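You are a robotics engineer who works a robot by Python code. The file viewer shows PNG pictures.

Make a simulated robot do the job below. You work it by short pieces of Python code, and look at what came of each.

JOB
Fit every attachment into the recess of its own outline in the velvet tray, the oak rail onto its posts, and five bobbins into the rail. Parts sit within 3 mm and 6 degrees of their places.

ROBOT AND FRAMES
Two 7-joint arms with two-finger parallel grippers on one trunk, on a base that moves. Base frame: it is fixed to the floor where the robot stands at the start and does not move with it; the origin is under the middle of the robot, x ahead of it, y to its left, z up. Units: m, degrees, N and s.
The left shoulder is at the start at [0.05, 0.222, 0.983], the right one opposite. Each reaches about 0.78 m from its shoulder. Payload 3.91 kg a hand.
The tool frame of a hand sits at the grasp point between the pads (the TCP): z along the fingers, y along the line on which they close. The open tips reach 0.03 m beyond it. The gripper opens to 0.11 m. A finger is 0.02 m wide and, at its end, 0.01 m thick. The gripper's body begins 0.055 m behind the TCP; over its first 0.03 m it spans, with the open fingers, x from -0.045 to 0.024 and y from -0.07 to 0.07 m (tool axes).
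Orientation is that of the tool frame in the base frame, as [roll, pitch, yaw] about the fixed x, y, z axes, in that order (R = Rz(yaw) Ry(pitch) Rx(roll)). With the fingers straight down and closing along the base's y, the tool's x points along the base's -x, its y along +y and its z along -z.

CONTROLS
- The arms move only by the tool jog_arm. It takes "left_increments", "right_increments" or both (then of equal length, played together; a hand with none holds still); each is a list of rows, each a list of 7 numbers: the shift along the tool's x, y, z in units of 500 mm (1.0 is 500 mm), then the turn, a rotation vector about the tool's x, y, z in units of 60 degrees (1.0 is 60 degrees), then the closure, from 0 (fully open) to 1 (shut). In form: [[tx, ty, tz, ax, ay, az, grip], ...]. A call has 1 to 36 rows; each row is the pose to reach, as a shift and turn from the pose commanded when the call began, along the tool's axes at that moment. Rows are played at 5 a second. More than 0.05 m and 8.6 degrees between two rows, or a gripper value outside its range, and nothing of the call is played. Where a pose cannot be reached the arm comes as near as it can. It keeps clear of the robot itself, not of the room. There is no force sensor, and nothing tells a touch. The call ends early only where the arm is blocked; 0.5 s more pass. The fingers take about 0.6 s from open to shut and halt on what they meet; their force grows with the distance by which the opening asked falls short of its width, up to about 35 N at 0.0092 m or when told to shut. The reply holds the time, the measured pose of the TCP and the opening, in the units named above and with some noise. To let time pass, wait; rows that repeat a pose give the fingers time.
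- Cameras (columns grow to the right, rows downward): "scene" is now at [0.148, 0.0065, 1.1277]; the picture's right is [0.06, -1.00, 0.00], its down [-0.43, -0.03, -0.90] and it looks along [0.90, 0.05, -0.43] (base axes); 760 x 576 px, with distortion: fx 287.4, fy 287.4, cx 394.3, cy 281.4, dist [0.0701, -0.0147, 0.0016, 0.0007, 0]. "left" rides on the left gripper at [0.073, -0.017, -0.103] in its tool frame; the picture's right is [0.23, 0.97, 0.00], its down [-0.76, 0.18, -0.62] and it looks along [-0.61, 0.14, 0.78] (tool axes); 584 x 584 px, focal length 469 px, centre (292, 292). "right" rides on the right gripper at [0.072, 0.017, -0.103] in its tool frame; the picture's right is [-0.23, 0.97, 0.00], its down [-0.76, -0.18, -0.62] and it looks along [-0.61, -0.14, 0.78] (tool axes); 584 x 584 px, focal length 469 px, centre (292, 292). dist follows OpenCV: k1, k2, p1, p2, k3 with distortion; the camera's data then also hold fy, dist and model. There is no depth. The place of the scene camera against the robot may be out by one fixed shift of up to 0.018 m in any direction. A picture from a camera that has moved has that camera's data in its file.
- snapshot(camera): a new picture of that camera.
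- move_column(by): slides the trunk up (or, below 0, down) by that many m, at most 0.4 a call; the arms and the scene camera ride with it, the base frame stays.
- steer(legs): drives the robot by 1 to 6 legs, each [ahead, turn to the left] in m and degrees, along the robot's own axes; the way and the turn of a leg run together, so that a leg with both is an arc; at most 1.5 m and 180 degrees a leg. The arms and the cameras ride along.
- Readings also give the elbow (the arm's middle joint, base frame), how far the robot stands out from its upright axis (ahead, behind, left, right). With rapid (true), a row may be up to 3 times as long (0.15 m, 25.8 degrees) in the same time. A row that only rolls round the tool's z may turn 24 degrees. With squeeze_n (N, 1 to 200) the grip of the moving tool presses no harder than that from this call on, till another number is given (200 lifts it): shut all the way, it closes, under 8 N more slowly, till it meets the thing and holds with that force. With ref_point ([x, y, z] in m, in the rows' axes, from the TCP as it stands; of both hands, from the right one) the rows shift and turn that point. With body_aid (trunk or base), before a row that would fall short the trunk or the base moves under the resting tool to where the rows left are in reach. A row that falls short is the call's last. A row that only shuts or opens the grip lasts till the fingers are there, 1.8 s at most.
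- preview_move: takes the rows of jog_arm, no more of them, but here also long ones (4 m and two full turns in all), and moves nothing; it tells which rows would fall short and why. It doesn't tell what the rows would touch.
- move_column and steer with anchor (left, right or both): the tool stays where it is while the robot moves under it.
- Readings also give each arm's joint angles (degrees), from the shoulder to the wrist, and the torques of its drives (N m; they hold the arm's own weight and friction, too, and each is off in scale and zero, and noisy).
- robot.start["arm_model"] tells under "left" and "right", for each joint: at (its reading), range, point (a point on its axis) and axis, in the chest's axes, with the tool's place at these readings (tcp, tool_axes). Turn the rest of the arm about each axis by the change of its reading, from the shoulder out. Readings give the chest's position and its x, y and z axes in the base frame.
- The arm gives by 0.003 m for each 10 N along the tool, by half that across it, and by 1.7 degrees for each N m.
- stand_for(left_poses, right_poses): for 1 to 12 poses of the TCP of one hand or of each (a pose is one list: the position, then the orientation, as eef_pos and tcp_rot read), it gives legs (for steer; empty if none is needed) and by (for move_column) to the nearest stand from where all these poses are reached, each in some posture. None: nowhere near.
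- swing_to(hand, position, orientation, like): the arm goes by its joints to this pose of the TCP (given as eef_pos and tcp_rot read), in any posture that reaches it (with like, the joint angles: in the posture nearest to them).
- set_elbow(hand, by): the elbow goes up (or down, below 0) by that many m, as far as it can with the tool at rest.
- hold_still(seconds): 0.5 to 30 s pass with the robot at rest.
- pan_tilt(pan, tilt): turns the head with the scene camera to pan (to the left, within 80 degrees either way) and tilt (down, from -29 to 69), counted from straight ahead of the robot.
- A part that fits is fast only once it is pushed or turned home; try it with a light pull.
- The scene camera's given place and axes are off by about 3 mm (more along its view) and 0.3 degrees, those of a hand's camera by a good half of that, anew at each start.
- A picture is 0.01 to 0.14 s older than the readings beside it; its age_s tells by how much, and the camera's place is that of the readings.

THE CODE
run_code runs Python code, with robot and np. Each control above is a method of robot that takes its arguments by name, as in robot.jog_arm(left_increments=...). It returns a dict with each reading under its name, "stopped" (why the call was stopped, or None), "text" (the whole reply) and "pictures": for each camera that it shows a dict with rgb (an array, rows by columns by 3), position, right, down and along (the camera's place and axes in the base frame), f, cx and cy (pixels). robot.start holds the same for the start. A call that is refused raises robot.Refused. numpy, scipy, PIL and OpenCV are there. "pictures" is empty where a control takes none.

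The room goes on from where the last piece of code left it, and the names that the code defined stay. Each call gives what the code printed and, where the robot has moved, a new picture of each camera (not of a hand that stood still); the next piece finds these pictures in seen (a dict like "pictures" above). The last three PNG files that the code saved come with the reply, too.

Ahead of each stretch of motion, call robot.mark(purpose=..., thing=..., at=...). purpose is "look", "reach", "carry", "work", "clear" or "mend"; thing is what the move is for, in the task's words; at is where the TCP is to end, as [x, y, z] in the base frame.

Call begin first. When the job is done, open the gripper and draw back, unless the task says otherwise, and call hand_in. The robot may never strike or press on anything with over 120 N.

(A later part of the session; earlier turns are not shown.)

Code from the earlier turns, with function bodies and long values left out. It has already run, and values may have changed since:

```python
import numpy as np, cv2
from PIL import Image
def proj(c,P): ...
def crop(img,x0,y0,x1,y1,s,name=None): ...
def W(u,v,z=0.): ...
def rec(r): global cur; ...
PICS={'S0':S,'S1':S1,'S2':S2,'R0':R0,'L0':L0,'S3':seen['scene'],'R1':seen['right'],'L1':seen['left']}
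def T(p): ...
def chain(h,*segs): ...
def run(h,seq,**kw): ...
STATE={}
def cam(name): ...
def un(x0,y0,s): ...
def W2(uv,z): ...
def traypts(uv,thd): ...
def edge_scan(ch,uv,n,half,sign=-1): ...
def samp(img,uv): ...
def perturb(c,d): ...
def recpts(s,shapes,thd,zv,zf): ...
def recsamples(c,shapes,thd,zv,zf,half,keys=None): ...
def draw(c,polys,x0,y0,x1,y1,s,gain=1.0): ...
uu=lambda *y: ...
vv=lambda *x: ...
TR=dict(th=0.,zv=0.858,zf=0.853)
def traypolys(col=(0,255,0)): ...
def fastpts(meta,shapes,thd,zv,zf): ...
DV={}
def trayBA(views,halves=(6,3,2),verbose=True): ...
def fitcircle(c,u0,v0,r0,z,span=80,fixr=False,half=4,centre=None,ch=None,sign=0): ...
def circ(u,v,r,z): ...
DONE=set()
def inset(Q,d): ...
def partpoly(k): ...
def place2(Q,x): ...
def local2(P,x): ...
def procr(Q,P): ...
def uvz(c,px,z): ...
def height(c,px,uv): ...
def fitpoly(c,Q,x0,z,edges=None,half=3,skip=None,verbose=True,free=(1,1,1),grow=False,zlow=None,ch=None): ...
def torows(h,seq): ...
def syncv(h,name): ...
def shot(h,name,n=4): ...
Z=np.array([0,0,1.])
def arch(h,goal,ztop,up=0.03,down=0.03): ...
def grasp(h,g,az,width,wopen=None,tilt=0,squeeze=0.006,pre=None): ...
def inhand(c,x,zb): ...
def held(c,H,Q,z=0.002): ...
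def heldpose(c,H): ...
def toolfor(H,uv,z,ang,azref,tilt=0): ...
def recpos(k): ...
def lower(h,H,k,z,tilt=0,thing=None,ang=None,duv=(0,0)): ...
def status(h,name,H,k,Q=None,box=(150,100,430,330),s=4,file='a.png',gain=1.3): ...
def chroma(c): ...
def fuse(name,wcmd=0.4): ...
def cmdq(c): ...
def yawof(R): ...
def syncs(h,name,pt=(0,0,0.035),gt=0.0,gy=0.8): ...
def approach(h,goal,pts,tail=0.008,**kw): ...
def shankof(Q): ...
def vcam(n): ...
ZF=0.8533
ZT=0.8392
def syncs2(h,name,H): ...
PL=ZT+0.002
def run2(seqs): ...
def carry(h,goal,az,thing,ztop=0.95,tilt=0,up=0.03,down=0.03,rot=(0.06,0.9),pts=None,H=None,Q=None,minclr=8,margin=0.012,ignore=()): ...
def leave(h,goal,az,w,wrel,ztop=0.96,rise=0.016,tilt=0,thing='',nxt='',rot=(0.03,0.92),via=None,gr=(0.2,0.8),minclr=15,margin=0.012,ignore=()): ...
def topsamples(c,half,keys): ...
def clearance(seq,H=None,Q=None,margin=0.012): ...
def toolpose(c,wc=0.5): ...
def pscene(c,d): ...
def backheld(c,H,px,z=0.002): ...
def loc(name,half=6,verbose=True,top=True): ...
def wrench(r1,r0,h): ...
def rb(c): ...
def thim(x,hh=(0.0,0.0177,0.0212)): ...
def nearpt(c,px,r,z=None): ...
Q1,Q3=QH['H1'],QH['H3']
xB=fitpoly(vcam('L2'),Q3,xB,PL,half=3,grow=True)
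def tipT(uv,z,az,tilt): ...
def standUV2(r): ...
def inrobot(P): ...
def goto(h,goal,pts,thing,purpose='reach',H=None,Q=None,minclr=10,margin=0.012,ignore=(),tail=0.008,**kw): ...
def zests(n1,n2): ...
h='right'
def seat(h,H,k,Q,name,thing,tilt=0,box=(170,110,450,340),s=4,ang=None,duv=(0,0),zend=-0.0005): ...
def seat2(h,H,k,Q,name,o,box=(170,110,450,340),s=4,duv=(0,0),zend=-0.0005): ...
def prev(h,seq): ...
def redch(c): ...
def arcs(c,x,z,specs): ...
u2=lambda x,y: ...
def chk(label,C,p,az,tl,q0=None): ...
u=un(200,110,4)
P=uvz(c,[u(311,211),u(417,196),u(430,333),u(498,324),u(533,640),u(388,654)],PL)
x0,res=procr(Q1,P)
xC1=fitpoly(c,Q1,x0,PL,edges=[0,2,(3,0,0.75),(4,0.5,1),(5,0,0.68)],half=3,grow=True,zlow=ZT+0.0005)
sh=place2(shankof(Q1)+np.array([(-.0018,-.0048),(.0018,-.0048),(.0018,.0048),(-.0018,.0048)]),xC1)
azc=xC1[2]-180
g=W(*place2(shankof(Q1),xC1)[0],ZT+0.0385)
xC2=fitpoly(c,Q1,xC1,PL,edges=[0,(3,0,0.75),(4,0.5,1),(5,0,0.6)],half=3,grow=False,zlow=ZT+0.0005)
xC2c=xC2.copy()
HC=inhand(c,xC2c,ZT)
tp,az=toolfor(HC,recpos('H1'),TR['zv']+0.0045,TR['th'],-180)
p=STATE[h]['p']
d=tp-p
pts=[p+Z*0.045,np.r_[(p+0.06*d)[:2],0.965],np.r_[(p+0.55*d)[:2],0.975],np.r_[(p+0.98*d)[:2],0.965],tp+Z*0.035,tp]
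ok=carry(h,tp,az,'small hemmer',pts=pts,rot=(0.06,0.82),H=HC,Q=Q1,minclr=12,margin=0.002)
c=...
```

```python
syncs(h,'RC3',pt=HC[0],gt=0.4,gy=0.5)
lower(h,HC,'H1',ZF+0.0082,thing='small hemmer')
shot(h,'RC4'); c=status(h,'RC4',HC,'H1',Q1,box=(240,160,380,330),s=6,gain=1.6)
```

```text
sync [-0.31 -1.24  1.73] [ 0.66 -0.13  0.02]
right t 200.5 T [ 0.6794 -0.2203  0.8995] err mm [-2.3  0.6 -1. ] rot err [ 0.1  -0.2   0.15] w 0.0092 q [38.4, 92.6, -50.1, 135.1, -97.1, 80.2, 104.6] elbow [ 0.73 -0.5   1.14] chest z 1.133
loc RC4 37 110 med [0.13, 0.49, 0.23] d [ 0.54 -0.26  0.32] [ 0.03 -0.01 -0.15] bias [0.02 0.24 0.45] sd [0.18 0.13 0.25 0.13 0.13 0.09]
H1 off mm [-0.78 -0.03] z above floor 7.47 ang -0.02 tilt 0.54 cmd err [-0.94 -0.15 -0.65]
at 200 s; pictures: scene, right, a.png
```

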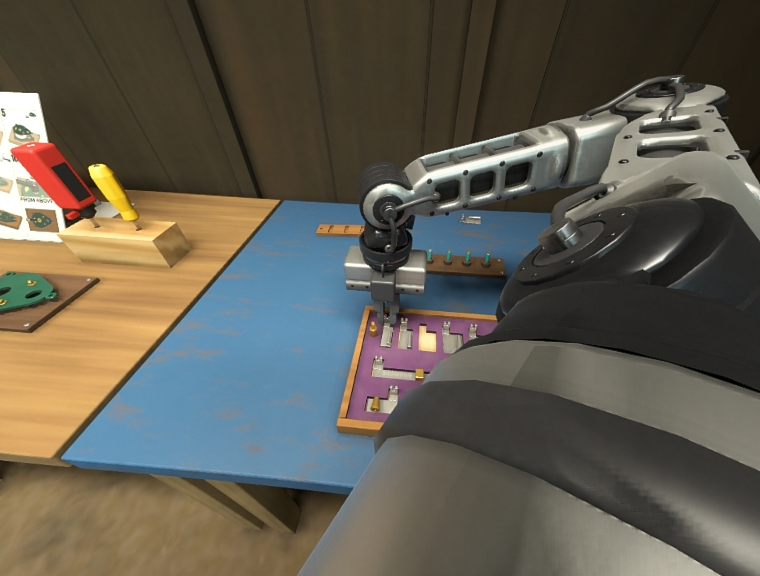

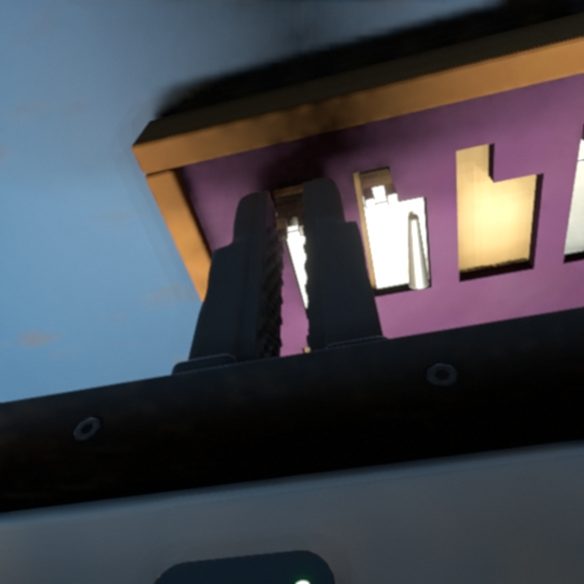

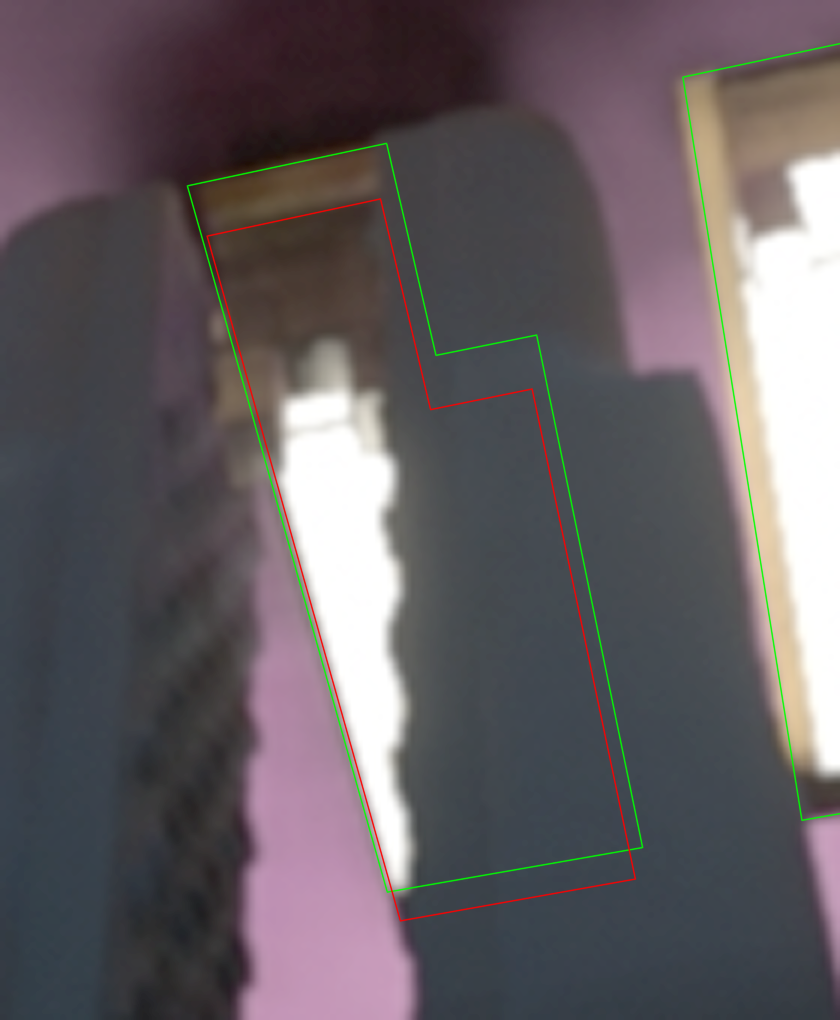

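```python
syncs(h,'RC4',pt=HC[0],gt=0,gy=0)
p0=STATE[h]['p'].copy(); tp,az=toolfor(HC,recpos('H1')+[0.0002,0],ZF+0.0036,TR['th'],-180); d=tp-p0; print(T(d)*1000,az,STATE[h]['az'])
robot.mark(purpose="carry",thing="small hemmer",at=(tp-Z*0.004).tolist()); r0=cur
run(h,chain(h,[dict(p=p0+d*[1,1,0]),dict(p=p0+d*[1,1,0.15]),dict(p=p0+d*[1,1,0.55]),dict(p=tp)]))
shot(h,'RC5'); c=status(h,'RC5',HC,'H1',Q1,box=(240,160,380,330),s=6,gain=1.6); print(wrench(cur,r0,h))
```

```text
sync [-0.78 -0.03 -0.73] [ 0.16 -0.23 -0.02]
[ 0.98216586  0.03233293 -3.87060782] -179.95178890862917 -179.95178890862917
right t 201.5 T [ 0.682  -0.2206  0.895 ] err mm [ 0.1  0.4 -0.9] rot err [ 0.   -0.1   0.15] w 0.0092 q [37.9, 92.4, -50.5, 134.7, -97.7, 79.7, 104.4] elbow [ 0.74 -0.5   1.14] chest z 1.133
loc RC5 37 104 med [0.15, 0.52, 0.23] d [ 0.22 -0.36  0.72] [ 0.06 -0.01 -0.14] bias [0.05 0.24 0.45] sd [0.2  0.13 0.28 0.13 0.13 0.09]
H1 off mm [0.36 0.15] z above floor 3.97 ang 0.02 tilt 0.47 cmd err [0.06 0.07 0.43]
(array([-0.5 , -0.57,  0.1 ,  0.03, -0.08, -0.06,  0.  ]), array([ 0.7, -2.7,  1.1]), array([0.431, 0.199, 0.001]))
at 202 s; pictures: scene, right, a.png
```

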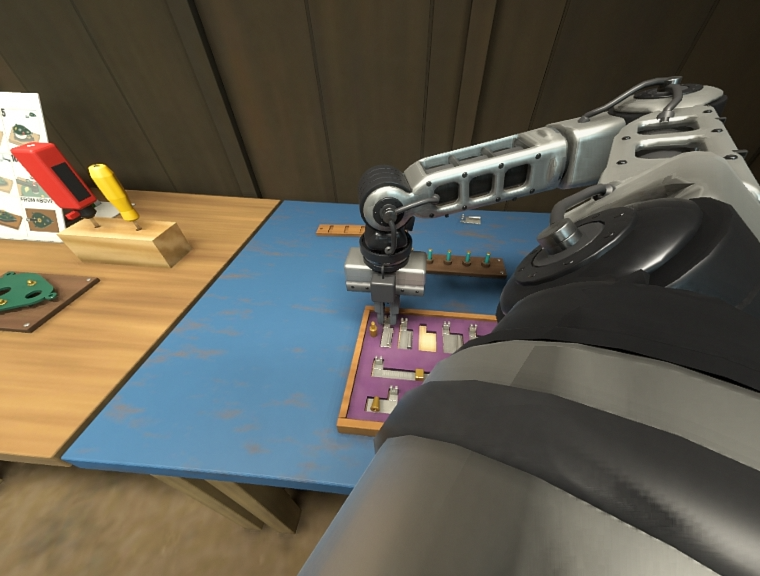

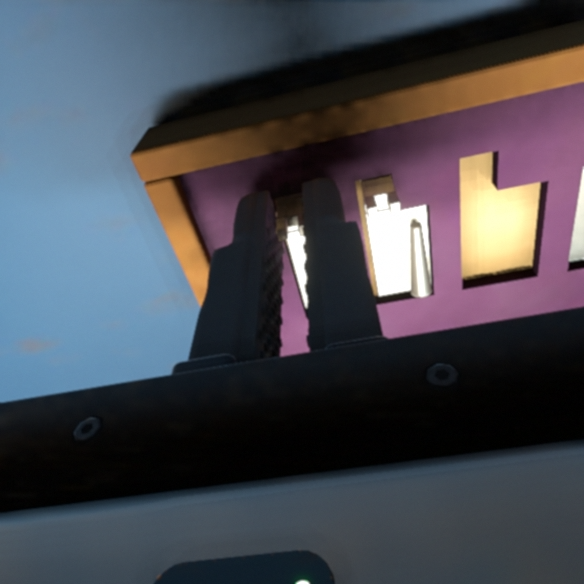

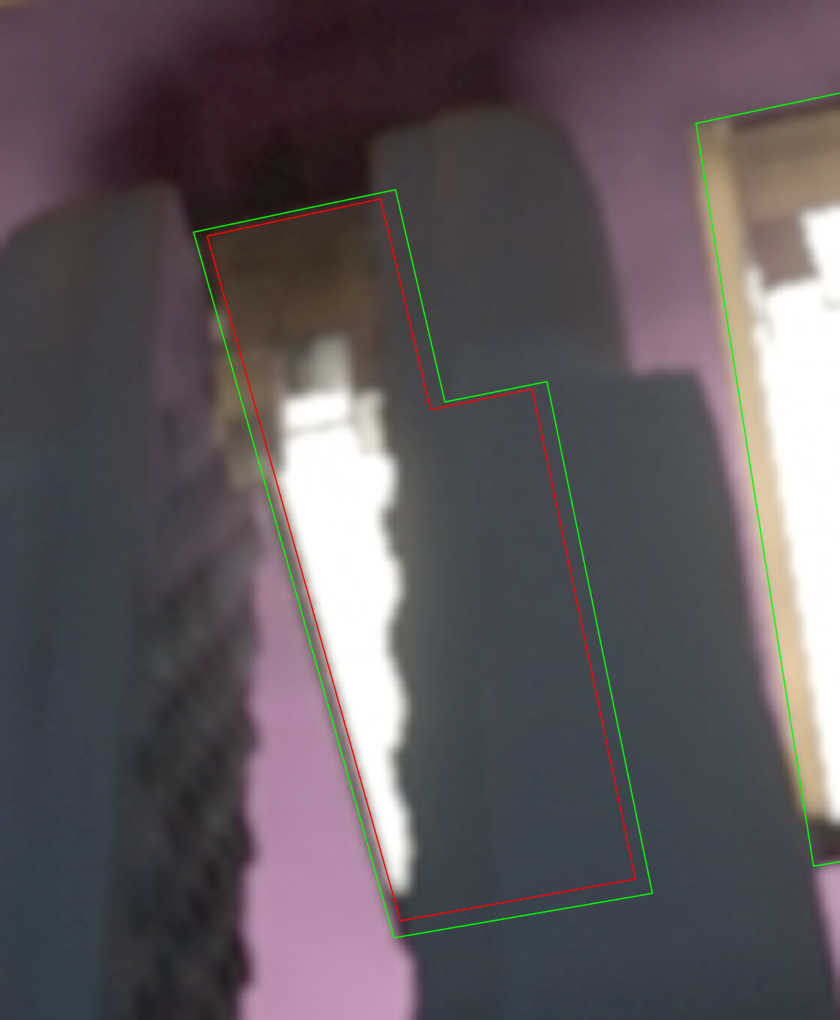

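```python
o,a,_=heldpose(vcam('RC5'),HC)
seat2(h,HC,'H1',Q1,'RC5',o,box=(240,160,380,330),s=6,zend=-0.0003)
ims=[]
for n,box in (('Rw2',(474,0,584,110)),('Rw1',(450,0,584,134)),('RC1',(450,70,584,204))):
    c=cam(n); ims.append(cv2.resize(draw(c,[(W2(place2(Q3,xB),PL),(255,0,0))],*box,5,1.2),(550,550)))
Image.fromarray(np.hstack(ims)).save('b.png')
```

```text
right t 202.2 T [ 0.6812 -0.2205  0.8928] err mm [-0.5  0.5  1.2] rot err [ 0.1  -0.2   0.15] w 0.0092 q [37.5, 92.2, -50.8, 134.5, -98.3, 79.2, 104.5] elbow [ 0.74 -0.5   1.14] chest z 1.1331
loc RC5b 43 98 med [0.15, 0.4, 0.21] d [0.44 0.03 0.41] [ 0.08 -0.03 -0.14] bias [0.06 0.2  0.5 ] sd [0.2  0.13 0.3  0.13 0.13 0.09]
H1 off mm [0.29 0.3 ] z above floor 0.8 ang 0.06 tilt 0.56 cmd err [0.11 0.23 1.55]
wrench (array([-0.96, -0.91, -1.9 , -0.69, -0.08, -0.11,  0.05]), array([-0.9, -1.8,  8.2]), array([ 0.204, -0.113,  0.05 ]))
at 202 s; pictures: scene, right, a.png, b.png
```

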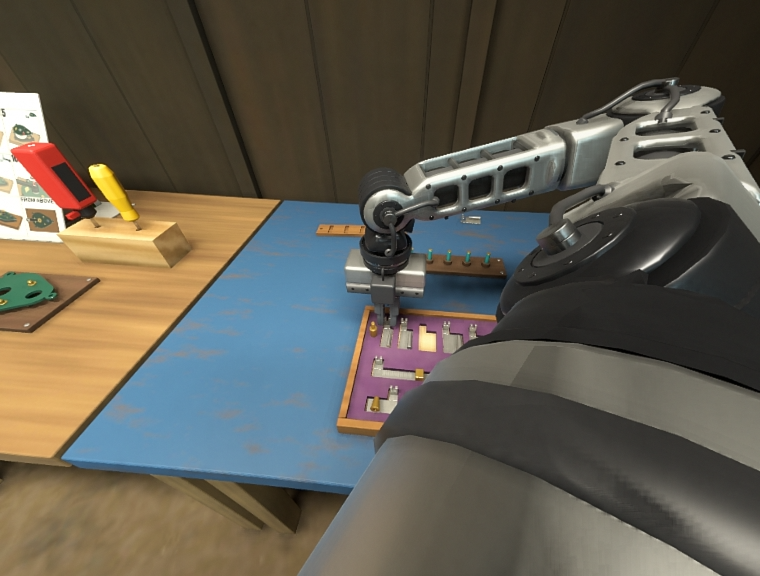

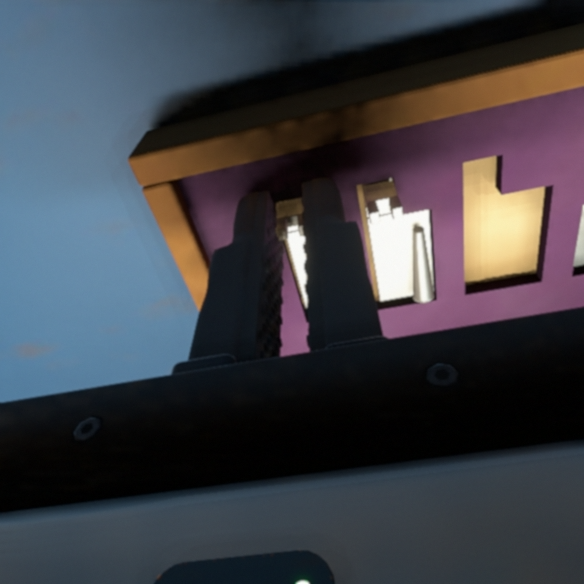

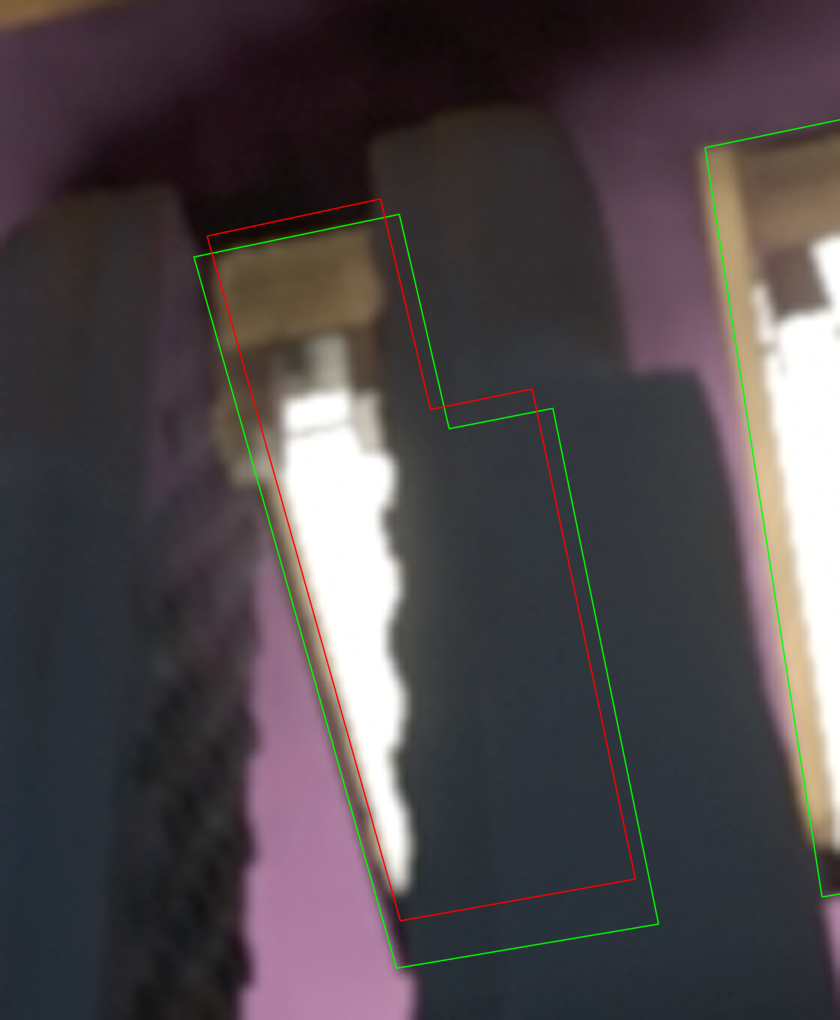

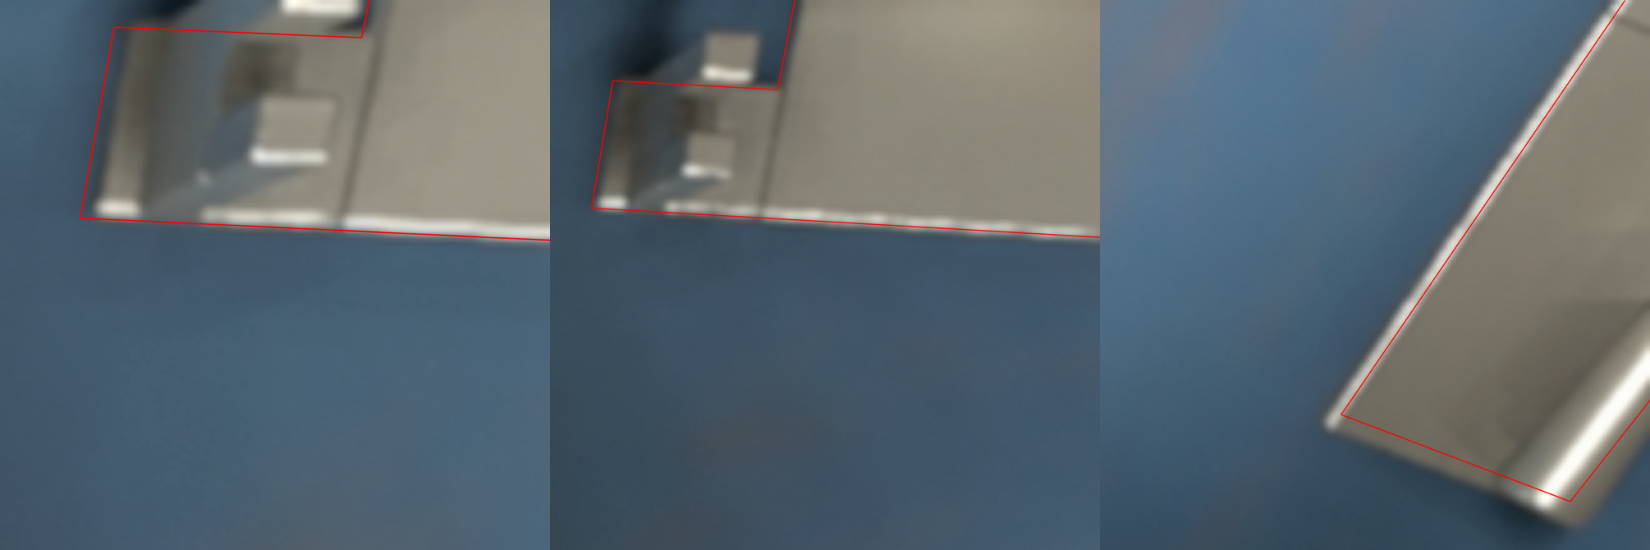

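```python
DONE.add('H1')
azb,tlb=xB[2]-90,8
sB=place2(shankof(Q3),xB)[0]+[0,-0.0008]
goal=tipT(sB,ZT+0.036,azb,tlb); print(T(goal))
p=STATE[h]['p']; d=goal-p; d[2]=0
via=[p+Z*0.05,np.r_[(p+0.08*d)[:2],0.97],np.r_[(p+0.55*d)[:2],0.975],np.r_[(p+0.92*d)[:2],0.955]]
ok=leave(h,goal,azb,0.034,0.016,rise=0.024,tilt=tlb,thing='small hemmer',nxt='last hemmer',rot=(0.05,0.93),via=via,margin=0.004,gr=(0.3,0.8))
if ok:
    shot(h,'RB1'); fuse('RB1',0.5); c=cam('RB1')
    Image.fromarray(draw(c,[(W2(place2(Q3,xB),PL),(255,0,0))],120,100,400,300,4,1.2)).save('a.png')
```

```text
[ 1.06218778 -0.371904    0.90490804]
rows 32 clearance {'postL': 99, 'bob1': 55, 'bob2': 55, 'bob3': 133}
right t 202.8 T [ 0.681  -0.2211  0.8896] err mm [-0.8 -0.1 -2. ] rot err [ 0.   -0.2   0.15] w 0.0162 q [37.3, 92.1, -51.0, 134.5, -98.7, 79.0, 104.6] elbow [ 0.73 -0.5   1.14] chest z 1.1329
right t 209.7 T [ 1.062  -0.37    0.9051] err mm [-0.1  1.9  0.2] rot err [ 0.18 -0.21 -0.05] w 0.0336 q [53.2, 75.5, -40.2, 35.6, -109.1, 83.3, -159.0] elbow [ 0.75 -0.43  1.09] chest z 1.1332
at 210 s; pictures: scene, right, a.png
```

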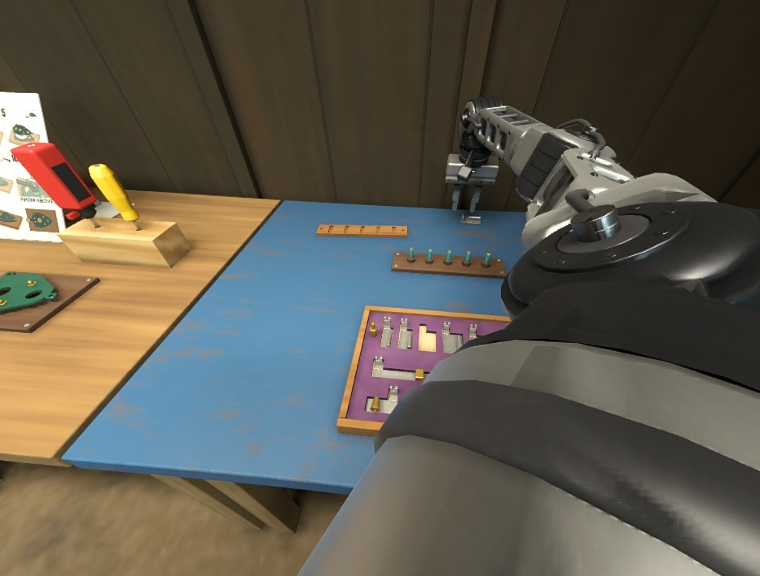

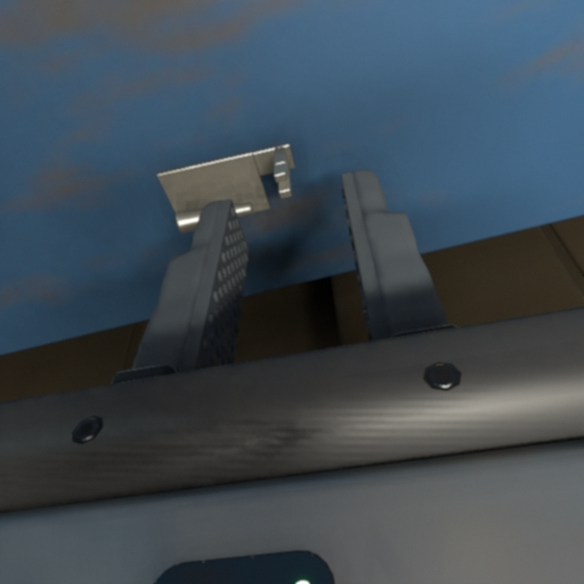

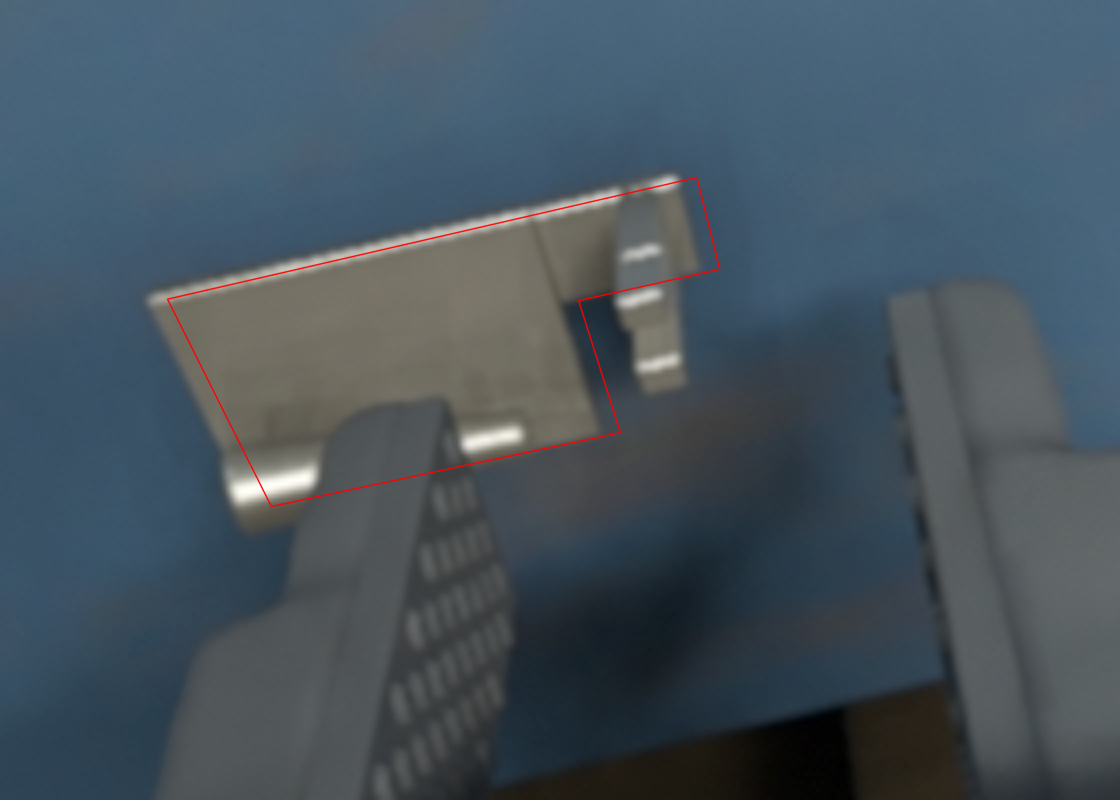

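```python
x0=xB+[0,-0.0018,0]
xB1=fitpoly(c,Q3,x0,PL,edges=[0,(1,0.65,1),2,(3,0,0.2),(4,0.35,1),5],half=3,grow=True,zlow=ZT+0.0005)
print(xB1)
box=np.array([(-.0018,-.0048),(.0018,-.0048),(.0018,.0048),(-.0018,.0048)])
u=un(120,100,4)
print('shank top in part frame',local2(uvz(c,[u(638,299),u(662,385)],0.858),xB1),shankof(Q3))
Image.fromarray(draw(c,[(W2(place2(Q3,xB1),PL),(255,0,0)),(W2(place2(shankof(Q3)+box,xB1),0.858),(0,255,0))],145,130,310,245,7,1.2)).save('a.png')
```

```text
fit [ 1.07222e+03 -3.92310e+02  8.61100e+01 -8.00000e-02] {0: (7, -0.56), 1: (3, 0.21), 2: (13, -0.01), 3: (5, 0.28), 4: (15, -0.06), 5: (49, 0.01)}
[ 1.07221872 -0.3923138  86.10976339]
shank top in part frame [[0.01777827 0.01144364]
 [0.0177274  0.00230457]] [0.01840905 0.00726551]
at 210 s; pictures: a.png
```

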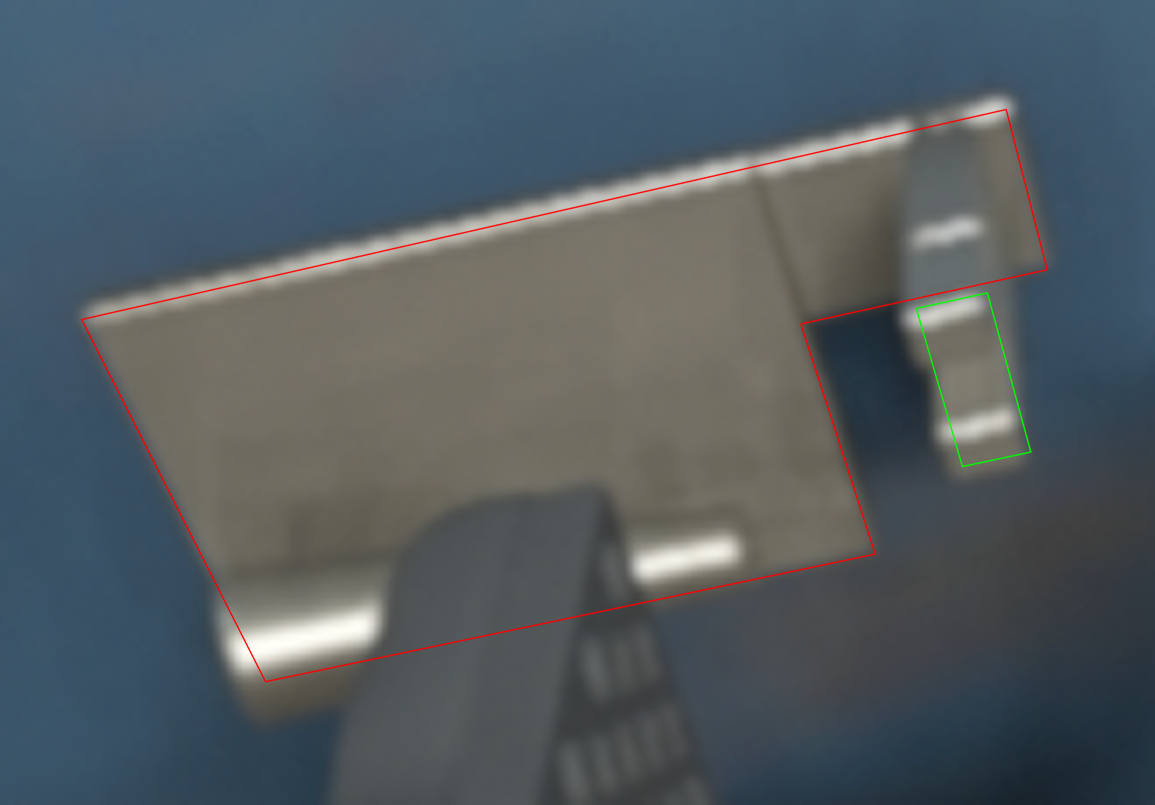

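```python
syncs(h,'RB1',gt=0.6)
azb=xB1[2]-90; sB=place2([0.0178,0.0070],xB1)[0]; fwd=np.array([np.cos(np.radians(azb)),np.sin(np.radians(azb))])
g=tipT(sB+0.0006*fwd,ZT+0.0098,azb,tlb)
robot.mark(purpose="reach",thing="last hemmer",at=g.tolist())
grasp(h,g,azb,0.0042,wopen=0.013,tilt=tlb,squeeze=0.006)
shot(h,'RB2'); fuse('RB2',0.5); c=cam('RB2')
xB2=fitpoly(c,Q3,xB1,PL,edges=[(4,0.35,1),(5,0,0.6)],half=3,grow=False,zlow=ZT+0.0005)
Image.fromarray(draw(c,[(W2(place2(Q3,xB2),PL),(255,0,0))],130,160,350,310,5,1.3)).save('a.png')
```

```text
sync [-0.07  1.18  0.67] [ 0.14 -0.19 -0.03]
right t 211.4 T [ 1.0634 -0.3727  0.8774] err mm [ 0.5  1.1 -1.3] rot err [ 0.09 -0.21  0.1 ] w 0.0033 q [50.6, 73.6, -40.4, 32.3, -107.6, 79.5, -160.5] elbow [ 0.75 -0.43  1.08] chest z 1.1332
fit [1072.77 -392.3    86.21   -0.  ] {4: (15, -0.01), 5: (30, -0.01)}
at 211 s; pictures: scene, right, a.png
```

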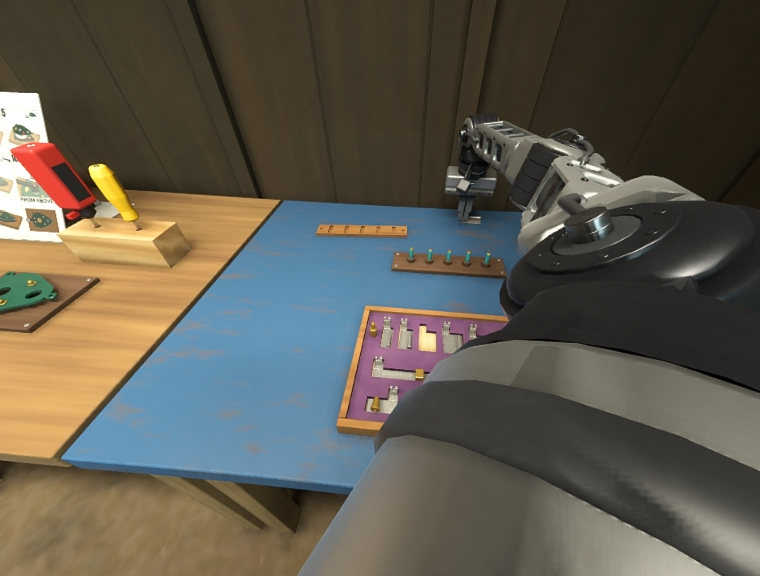

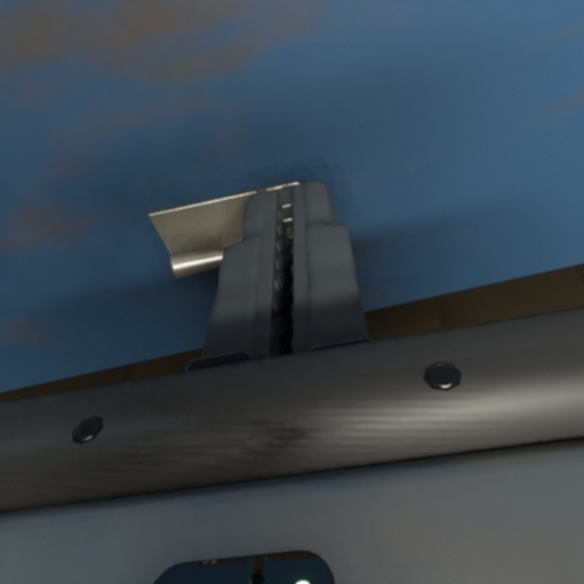

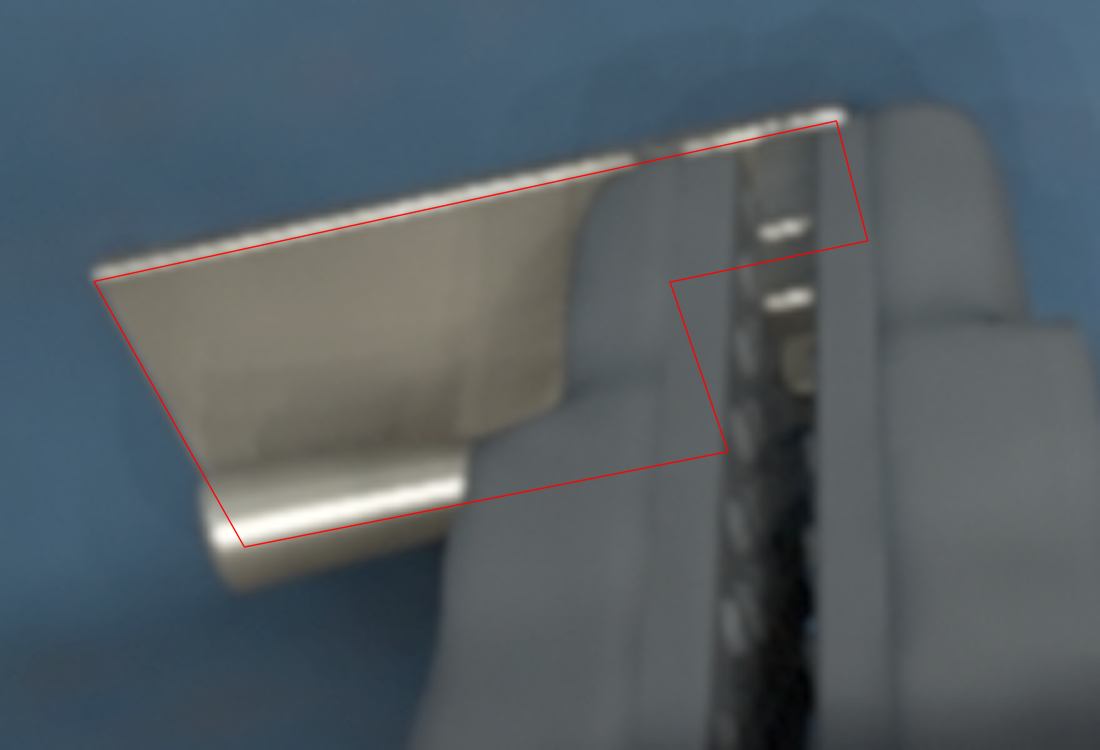

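```python
dz=0.0005
xB2=fitpoly(c,Q3,xB2,PL+dz,edges=[(4,0.35,1),(5,0,0.6)],half=3,grow=False,zlow=ZT+0.0005+dz)
xB2[:2]+=0.00005*np.array([np.cos(np.radians(xB2[2])),np.sin(np.radians(xB2[2]))])
HB=inhand(c,xB2,ZT+dz); print(HB[0]+HB[1]@np.r_[0.0178,0.0070,0.014])
tp,az=toolfor(HB,recpos('H3'),TR['zv']+0.004,TR['th'],-90,tlb); print(T(tp),az)
p=STATE[h]['p']; d=tp-p; d[2]=0
pts=[p+Z*0.04,np.r_[(p+0.12*d)[:2],0.96],np.r_[(p+0.55*d)[:2],0.975],np.r_[(p+0.98*d)[:2],0.96],tp+Z*0.03,tp]
ok=carry(h,tp,az,'last hemmer',tilt=tlb,pts=pts,rot=(0.06,0.82),H=HB,Q=Q3,minclr=12,margin=0.006)
if ok:
    shot(h,'RB3'); c=status(h,'RB3',HB,'H3',Q3,box=(120,140,350,310),s=5)
```

```text
fit [1072.47 -392.02   86.21    0.  ] {4: (15, -0.03), 5: (30, -0.01)}
[ 6.84852300e-05 -5.16105201e-04  2.49913880e-02]
[ 0.68143517 -0.27837932  0.90225655] -89.97189648917401
rows 20 clearance {'bob2': 44, 'bob3': 42, 'bob1': 112, 'bob4': 143, 'bob0': 136, 'postL': 82}
right t 215.7 T [ 0.6805 -0.2779  0.9005] err mm [-0.9  0.5 -1.8] rot err [ 0.1 -0.2  0.1] w 0.0033 q [34.0, 102.7, -50.4, 138.4, -93.5, 79.5, 11.0] elbow [ 0.71 -0.52  1.18] chest z 1.1315
loc RB3 17 175 med [0.22, 0.32] d [ 1.46 -0.57 -0.73] [ 0.   -0.22 -0.16] bias [-0.04  0.15  0.  ] sd [0.13 0.13 0.23 0.12 0.11 0.07]
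H3 off mm [0.9  0.31] z above floor 8.71 ang -0.07 tilt 0.48 cmd err [ 0.6   0.23 -1.33]
at 216 s; pictures: scene, right, a.png
```

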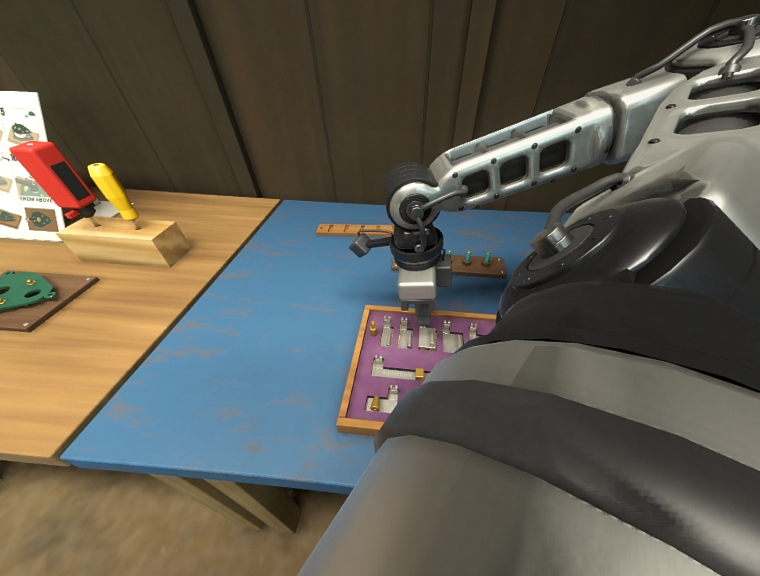

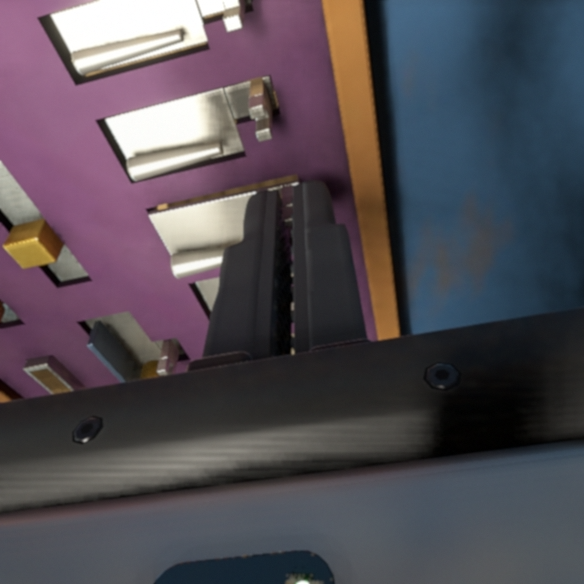

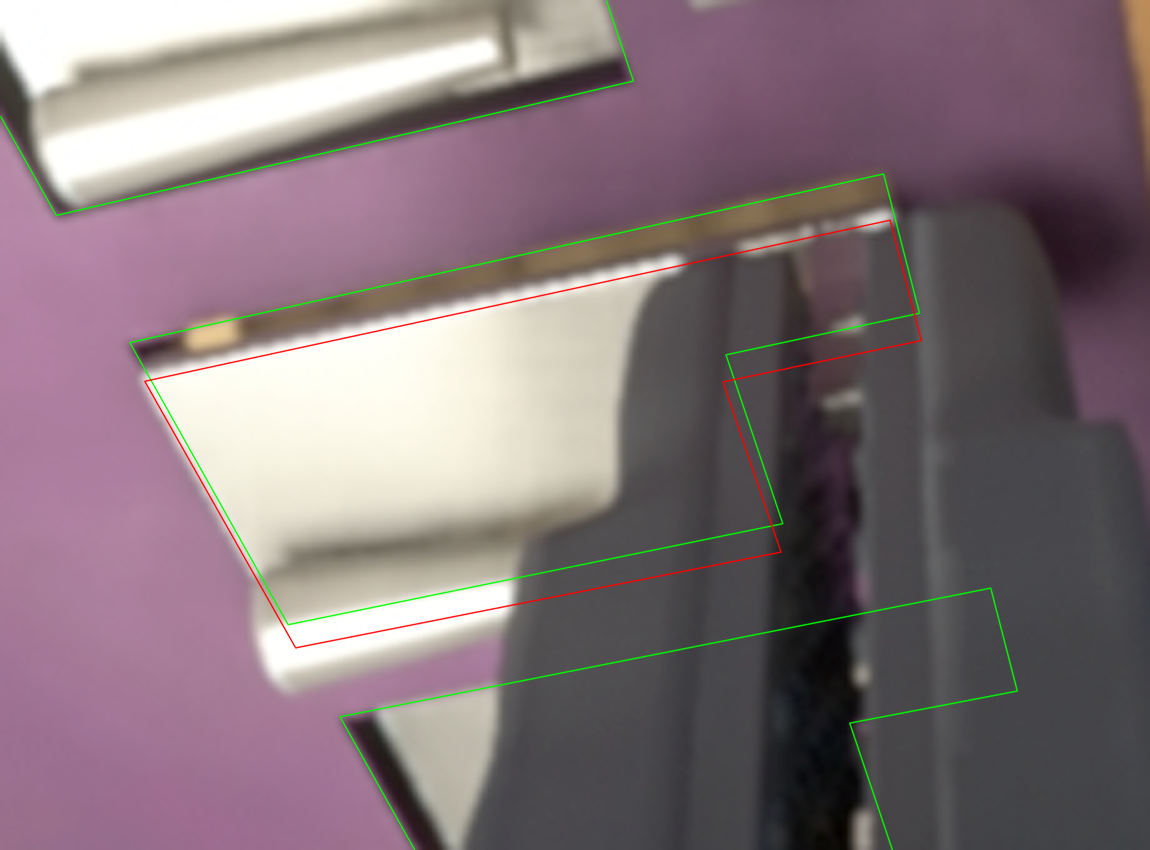

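```python
def enter(h,H,k,Q,name,thing,tilt,box,s,zmid=0.0074,tol=0.00045,gain=1.3):
    """correct sideways while sinking to just above the velvet; go in if centred"""
    p0=STATE[h]['p'].copy(); tp,az=toolfor(H,recpos(k),ZF+zmid,TR['th'],STATE[h]['az'],tilt); d=tp-p0
    robot.mark(purpose="carry",thing=thing,at=(tp-Z*zmid).tolist())
    run(h,chain(h,[dict(p=p0+d*[.8,.8,.4],az=az),dict(p=tp,az=az)]))
    shot(h,name); c=status(h,name,H,k,Q,box=box,s=s,gain=gain); o,a,_=heldpose(c,H)
    syncs(h,name,pt=H[0],gt=0,gy=0.3)
    if np.abs(o[:2]-recpos(k)).max()>0.0011 or abs(a-TR['th'])>0.5: return False
    p0=STATE[h]['p'].copy(); tp,az=toolfor(H,recpos(k),ZF+0.0036,TR['th'],STATE[h]['az'],tilt); d=tp-p0; r0=cur
    run(h,chain(h,[dict(p=p0+d*[1,1,0.05]),dict(p=p0+d*[1,1,0.25]),dict(p=p0+d*[1,1,0.6]),dict(p=tp)]))
    shot(h,name+'a'); c=status(h,name+'a',H,k,Q,box=box,s=s,gain=gain); print(wrench(cur,r0,h)); return True
syncs(h,'RB3',pt=HB[0],gt=0,gy=0.4)
print(enter(h,HB,'H3',Q3,'RB4','last hemmer',tlb,(120,140,350,310),5))
```

```text
sync [ 0.9   0.31 -1.49] [ 0.09 -0.46 -0.07]
right t 216.2 T [ 0.6806 -0.2772  0.8996] err mm [-0.8  1.2  0.1] rot err [ 0.1 -0.2  0.1] w 0.0033 q [33.8, 102.6, -50.6, 138.5, -93.8, 79.4, 11.3] elbow [ 0.71 -0.52  1.18] chest z 1.1315
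loc RB4 13 173 med [0.15, 0.27] d [ 0.75 -0.16 -0.17] [-0.02 -0.19 -0.19] bias [0.04 0.16 0.  ] sd [0.13 0.12 0.22 0.11 0.11 0.07]
H3 off mm [-0.07  0.15] z above floor 7.53 ang -0.06 tilt 0.46 cmd err [-0.35  0.06  0.29]
sync [-0.07  0.15  0.13] [ 0.1  -0.43 -0.06]
right t 217.3 T [ 0.6807 -0.279   0.8959] err mm [-0.7 -0.7  0.2] rot err [ 0.1 -0.2  0.1] w 0.0033 q [33.4, 102.5, -51.2, 138.4, -94.6, 78.6, 11.4] elbow [ 0.72 -0.52  1.18] chest z 1.1315
loc RB4a 0 166 med [0.29] d [ 0.08  0.49 -0.28] [-0.01 -0.12 -0.17] bias [ 0.   -0.03  0.  ] sd [0.13 0.14 0.25 0.12 0.11 0.08]
H3 off mm [-0.26 -0.81] z above floor 3.38 ang -0.03 tilt 0.41 cmd err [-0.51 -0.87 -0.08]
(array([-0.09, -0.02, -0.07, -0.37,  0.01,  0.02, -0.07]), array([-1.5, -0.5,  0.5]), array([ 0.127, -0.303, -0.028]))
True
at 217 s; pictures: scene, right, a.png
```

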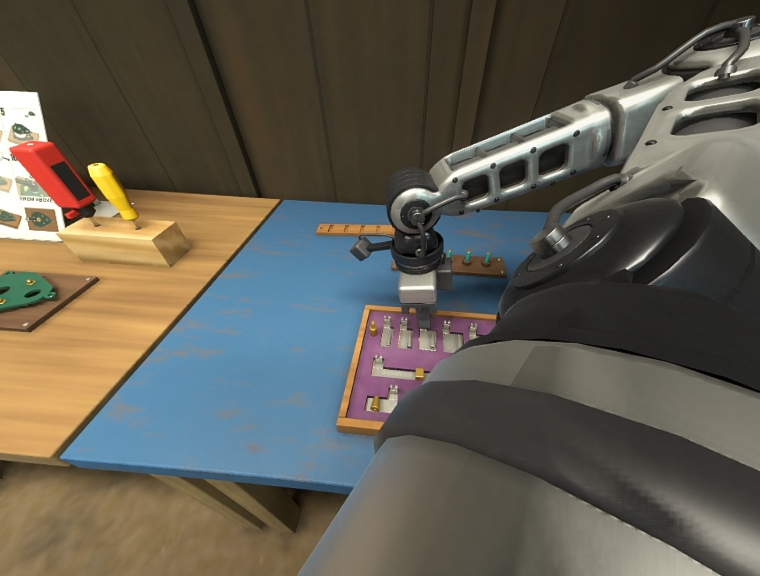

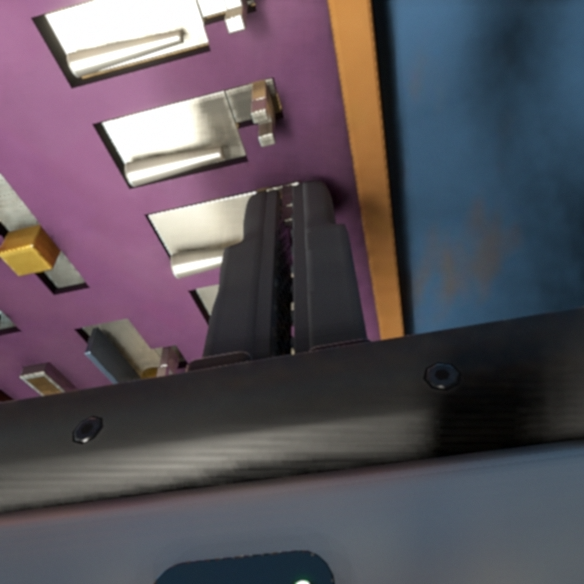

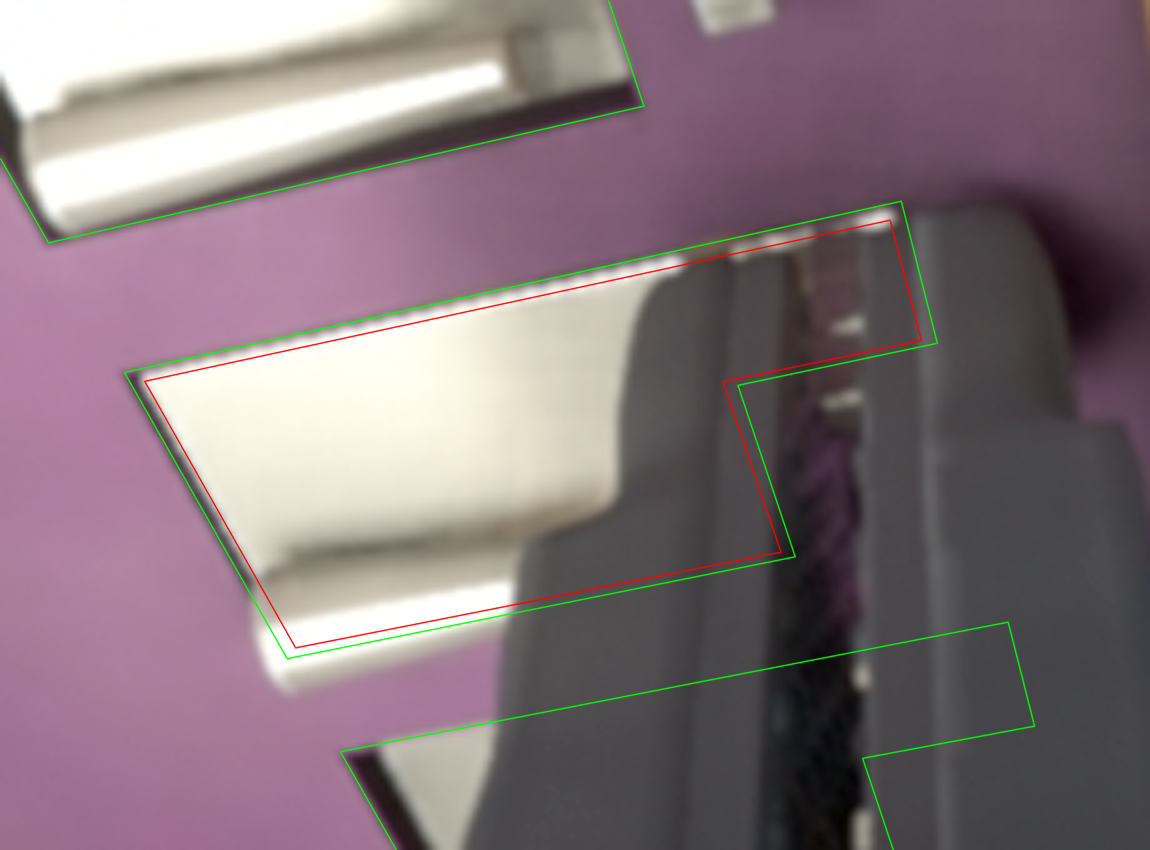

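```python
o,a,_=heldpose(vcam('RB4a'),HB)
seat2(h,HB,'H3',Q3,'RB4',o,box=(120,140,350,310),s=5,zend=-0.0003)
DONE.add('H3')
vis={'L':[],'R':[]}
for n in PICS:
    if not PICS[n].get('hand'): continue
    try: c=vcam(n)
    except Exception as e: continue
    for k,uv0 in (('L',(0.657,-0.200)),('R',(0.657,-0.4117))):
        P=W(*uv0,0.882)
        if (P-c['position'])@c['along']<0.05: continue
        uv=proj(c,P)[0]
        if 15<uv[0]<569 and 15<uv[1]<350: vis[k].append((n,uv.round().astype(int).tolist(),round(float(np.linalg.norm(P-c['position'])),2),n in DV))
print(vis)
for k,f in (('L','b.png'),('R','c.png')):
    tiles=[]
    for n,uv,d,_ in vis[k]:
        im=np.pad(PICS[n]['rgb'],((50,50),(50,50),(0,0))); t=crop(im,uv[0]+5,uv[1]+5,uv[0]+95,uv[1]+95,2).copy(); cv2.putText(t,n,(3,14),0,0.5,(0,255,0),1); tiles.append(t)
    while len(tiles)%8: tiles.append(np.zeros_like(tiles[0]))
    Image.fromarray(np.vstack([np.hstack(tiles[i:i+8]) for i in range(0,len(tiles),8)])).save(f)
```

```text
right t 218.0 T [ 0.6803 -0.2793  0.892 ] err mm [-1.2 -1.2  0. ] rot err [ 0.  -0.2  0.3] w 0.0033 q [33.0, 101.9, -51.5, 138.1, -95.3, 78.4, 11.6] elbow [ 0.72 -0.52  1.18] chest z 1.1315
loc RB4b 0 169 med [0.43] d [ 0.27  0.14 -0.41] [ 0.01 -0.13 -0.14] bias [0.   0.12 0.  ] sd [0.13 0.13 0.26 0.13 0.12 0.08]
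H3 off mm [-0.22  0.02] z above floor -0.21 ang 0.07 tilt 0.35 cmd err [-0.54 -0.32 -0.02]
wrench (array([ 0.18,  0.34, -0.44,  0.59,  0.07, -0.05,  0.04]), array([ 1.7,  4.1, -0.2]), array([-0.823,  0.248,  0.002]))
{'L': [('R0', [496, 298], 0.54, True), ('R1', [457, 225], 0.66, True), ('L1', [58, 248], 0.63, False), ('L2', [283, 47], 0.48, True), ('RD3', [177, 315], 0.17, True), ('RD4', [173, 326], 0.17, True), ('RD5', [170, 320], 0.17, True), ('RD6', [173, 326], 0.17, True), ('RD7', [169, 326], 0.17, True), ('RD8', [166, 336], 0.16, True), ('RC3', [246, 296], 0.17, True), ('RC4', [248, 304], 0.16, True), ('RC5', [249, 313], 0.16, True), ('RC5b', [248, 319], 0.16, True)], 'R': [('R0', [309, 349], 0.55, True), ('R1', [305, 273], 0.66, True), ('Ln3', [256, 321], 0.2, True), ('Ln4', [253, 335], 0.2, True), ('Ln5', [253, 348], 0.19, True), ('Ln6', [254, 346], 0.19, True), ('LA3', [121, 114], 0.14, True), ('LA4', [107, 131], 0.13, True), ('RT3', [145, 300], 0.17, True), ('RT4a', [142, 307], 0.17, True), ('RT4b', [138, 308], 0.16, True), ('RT5', [139, 309], 0.16, True), ('RT6', [134, 304], 0.16, True), ('RT7', [134, 304], 0.16, True), ('Ro3', [203, 140], 0.15, True), ('Ro4', [198, 141], 0.14, True), ('Ro5', [197, 140], 0.14, True)]}
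at 218 s; pictures: scene, right, a.png, b.png, c.png
```

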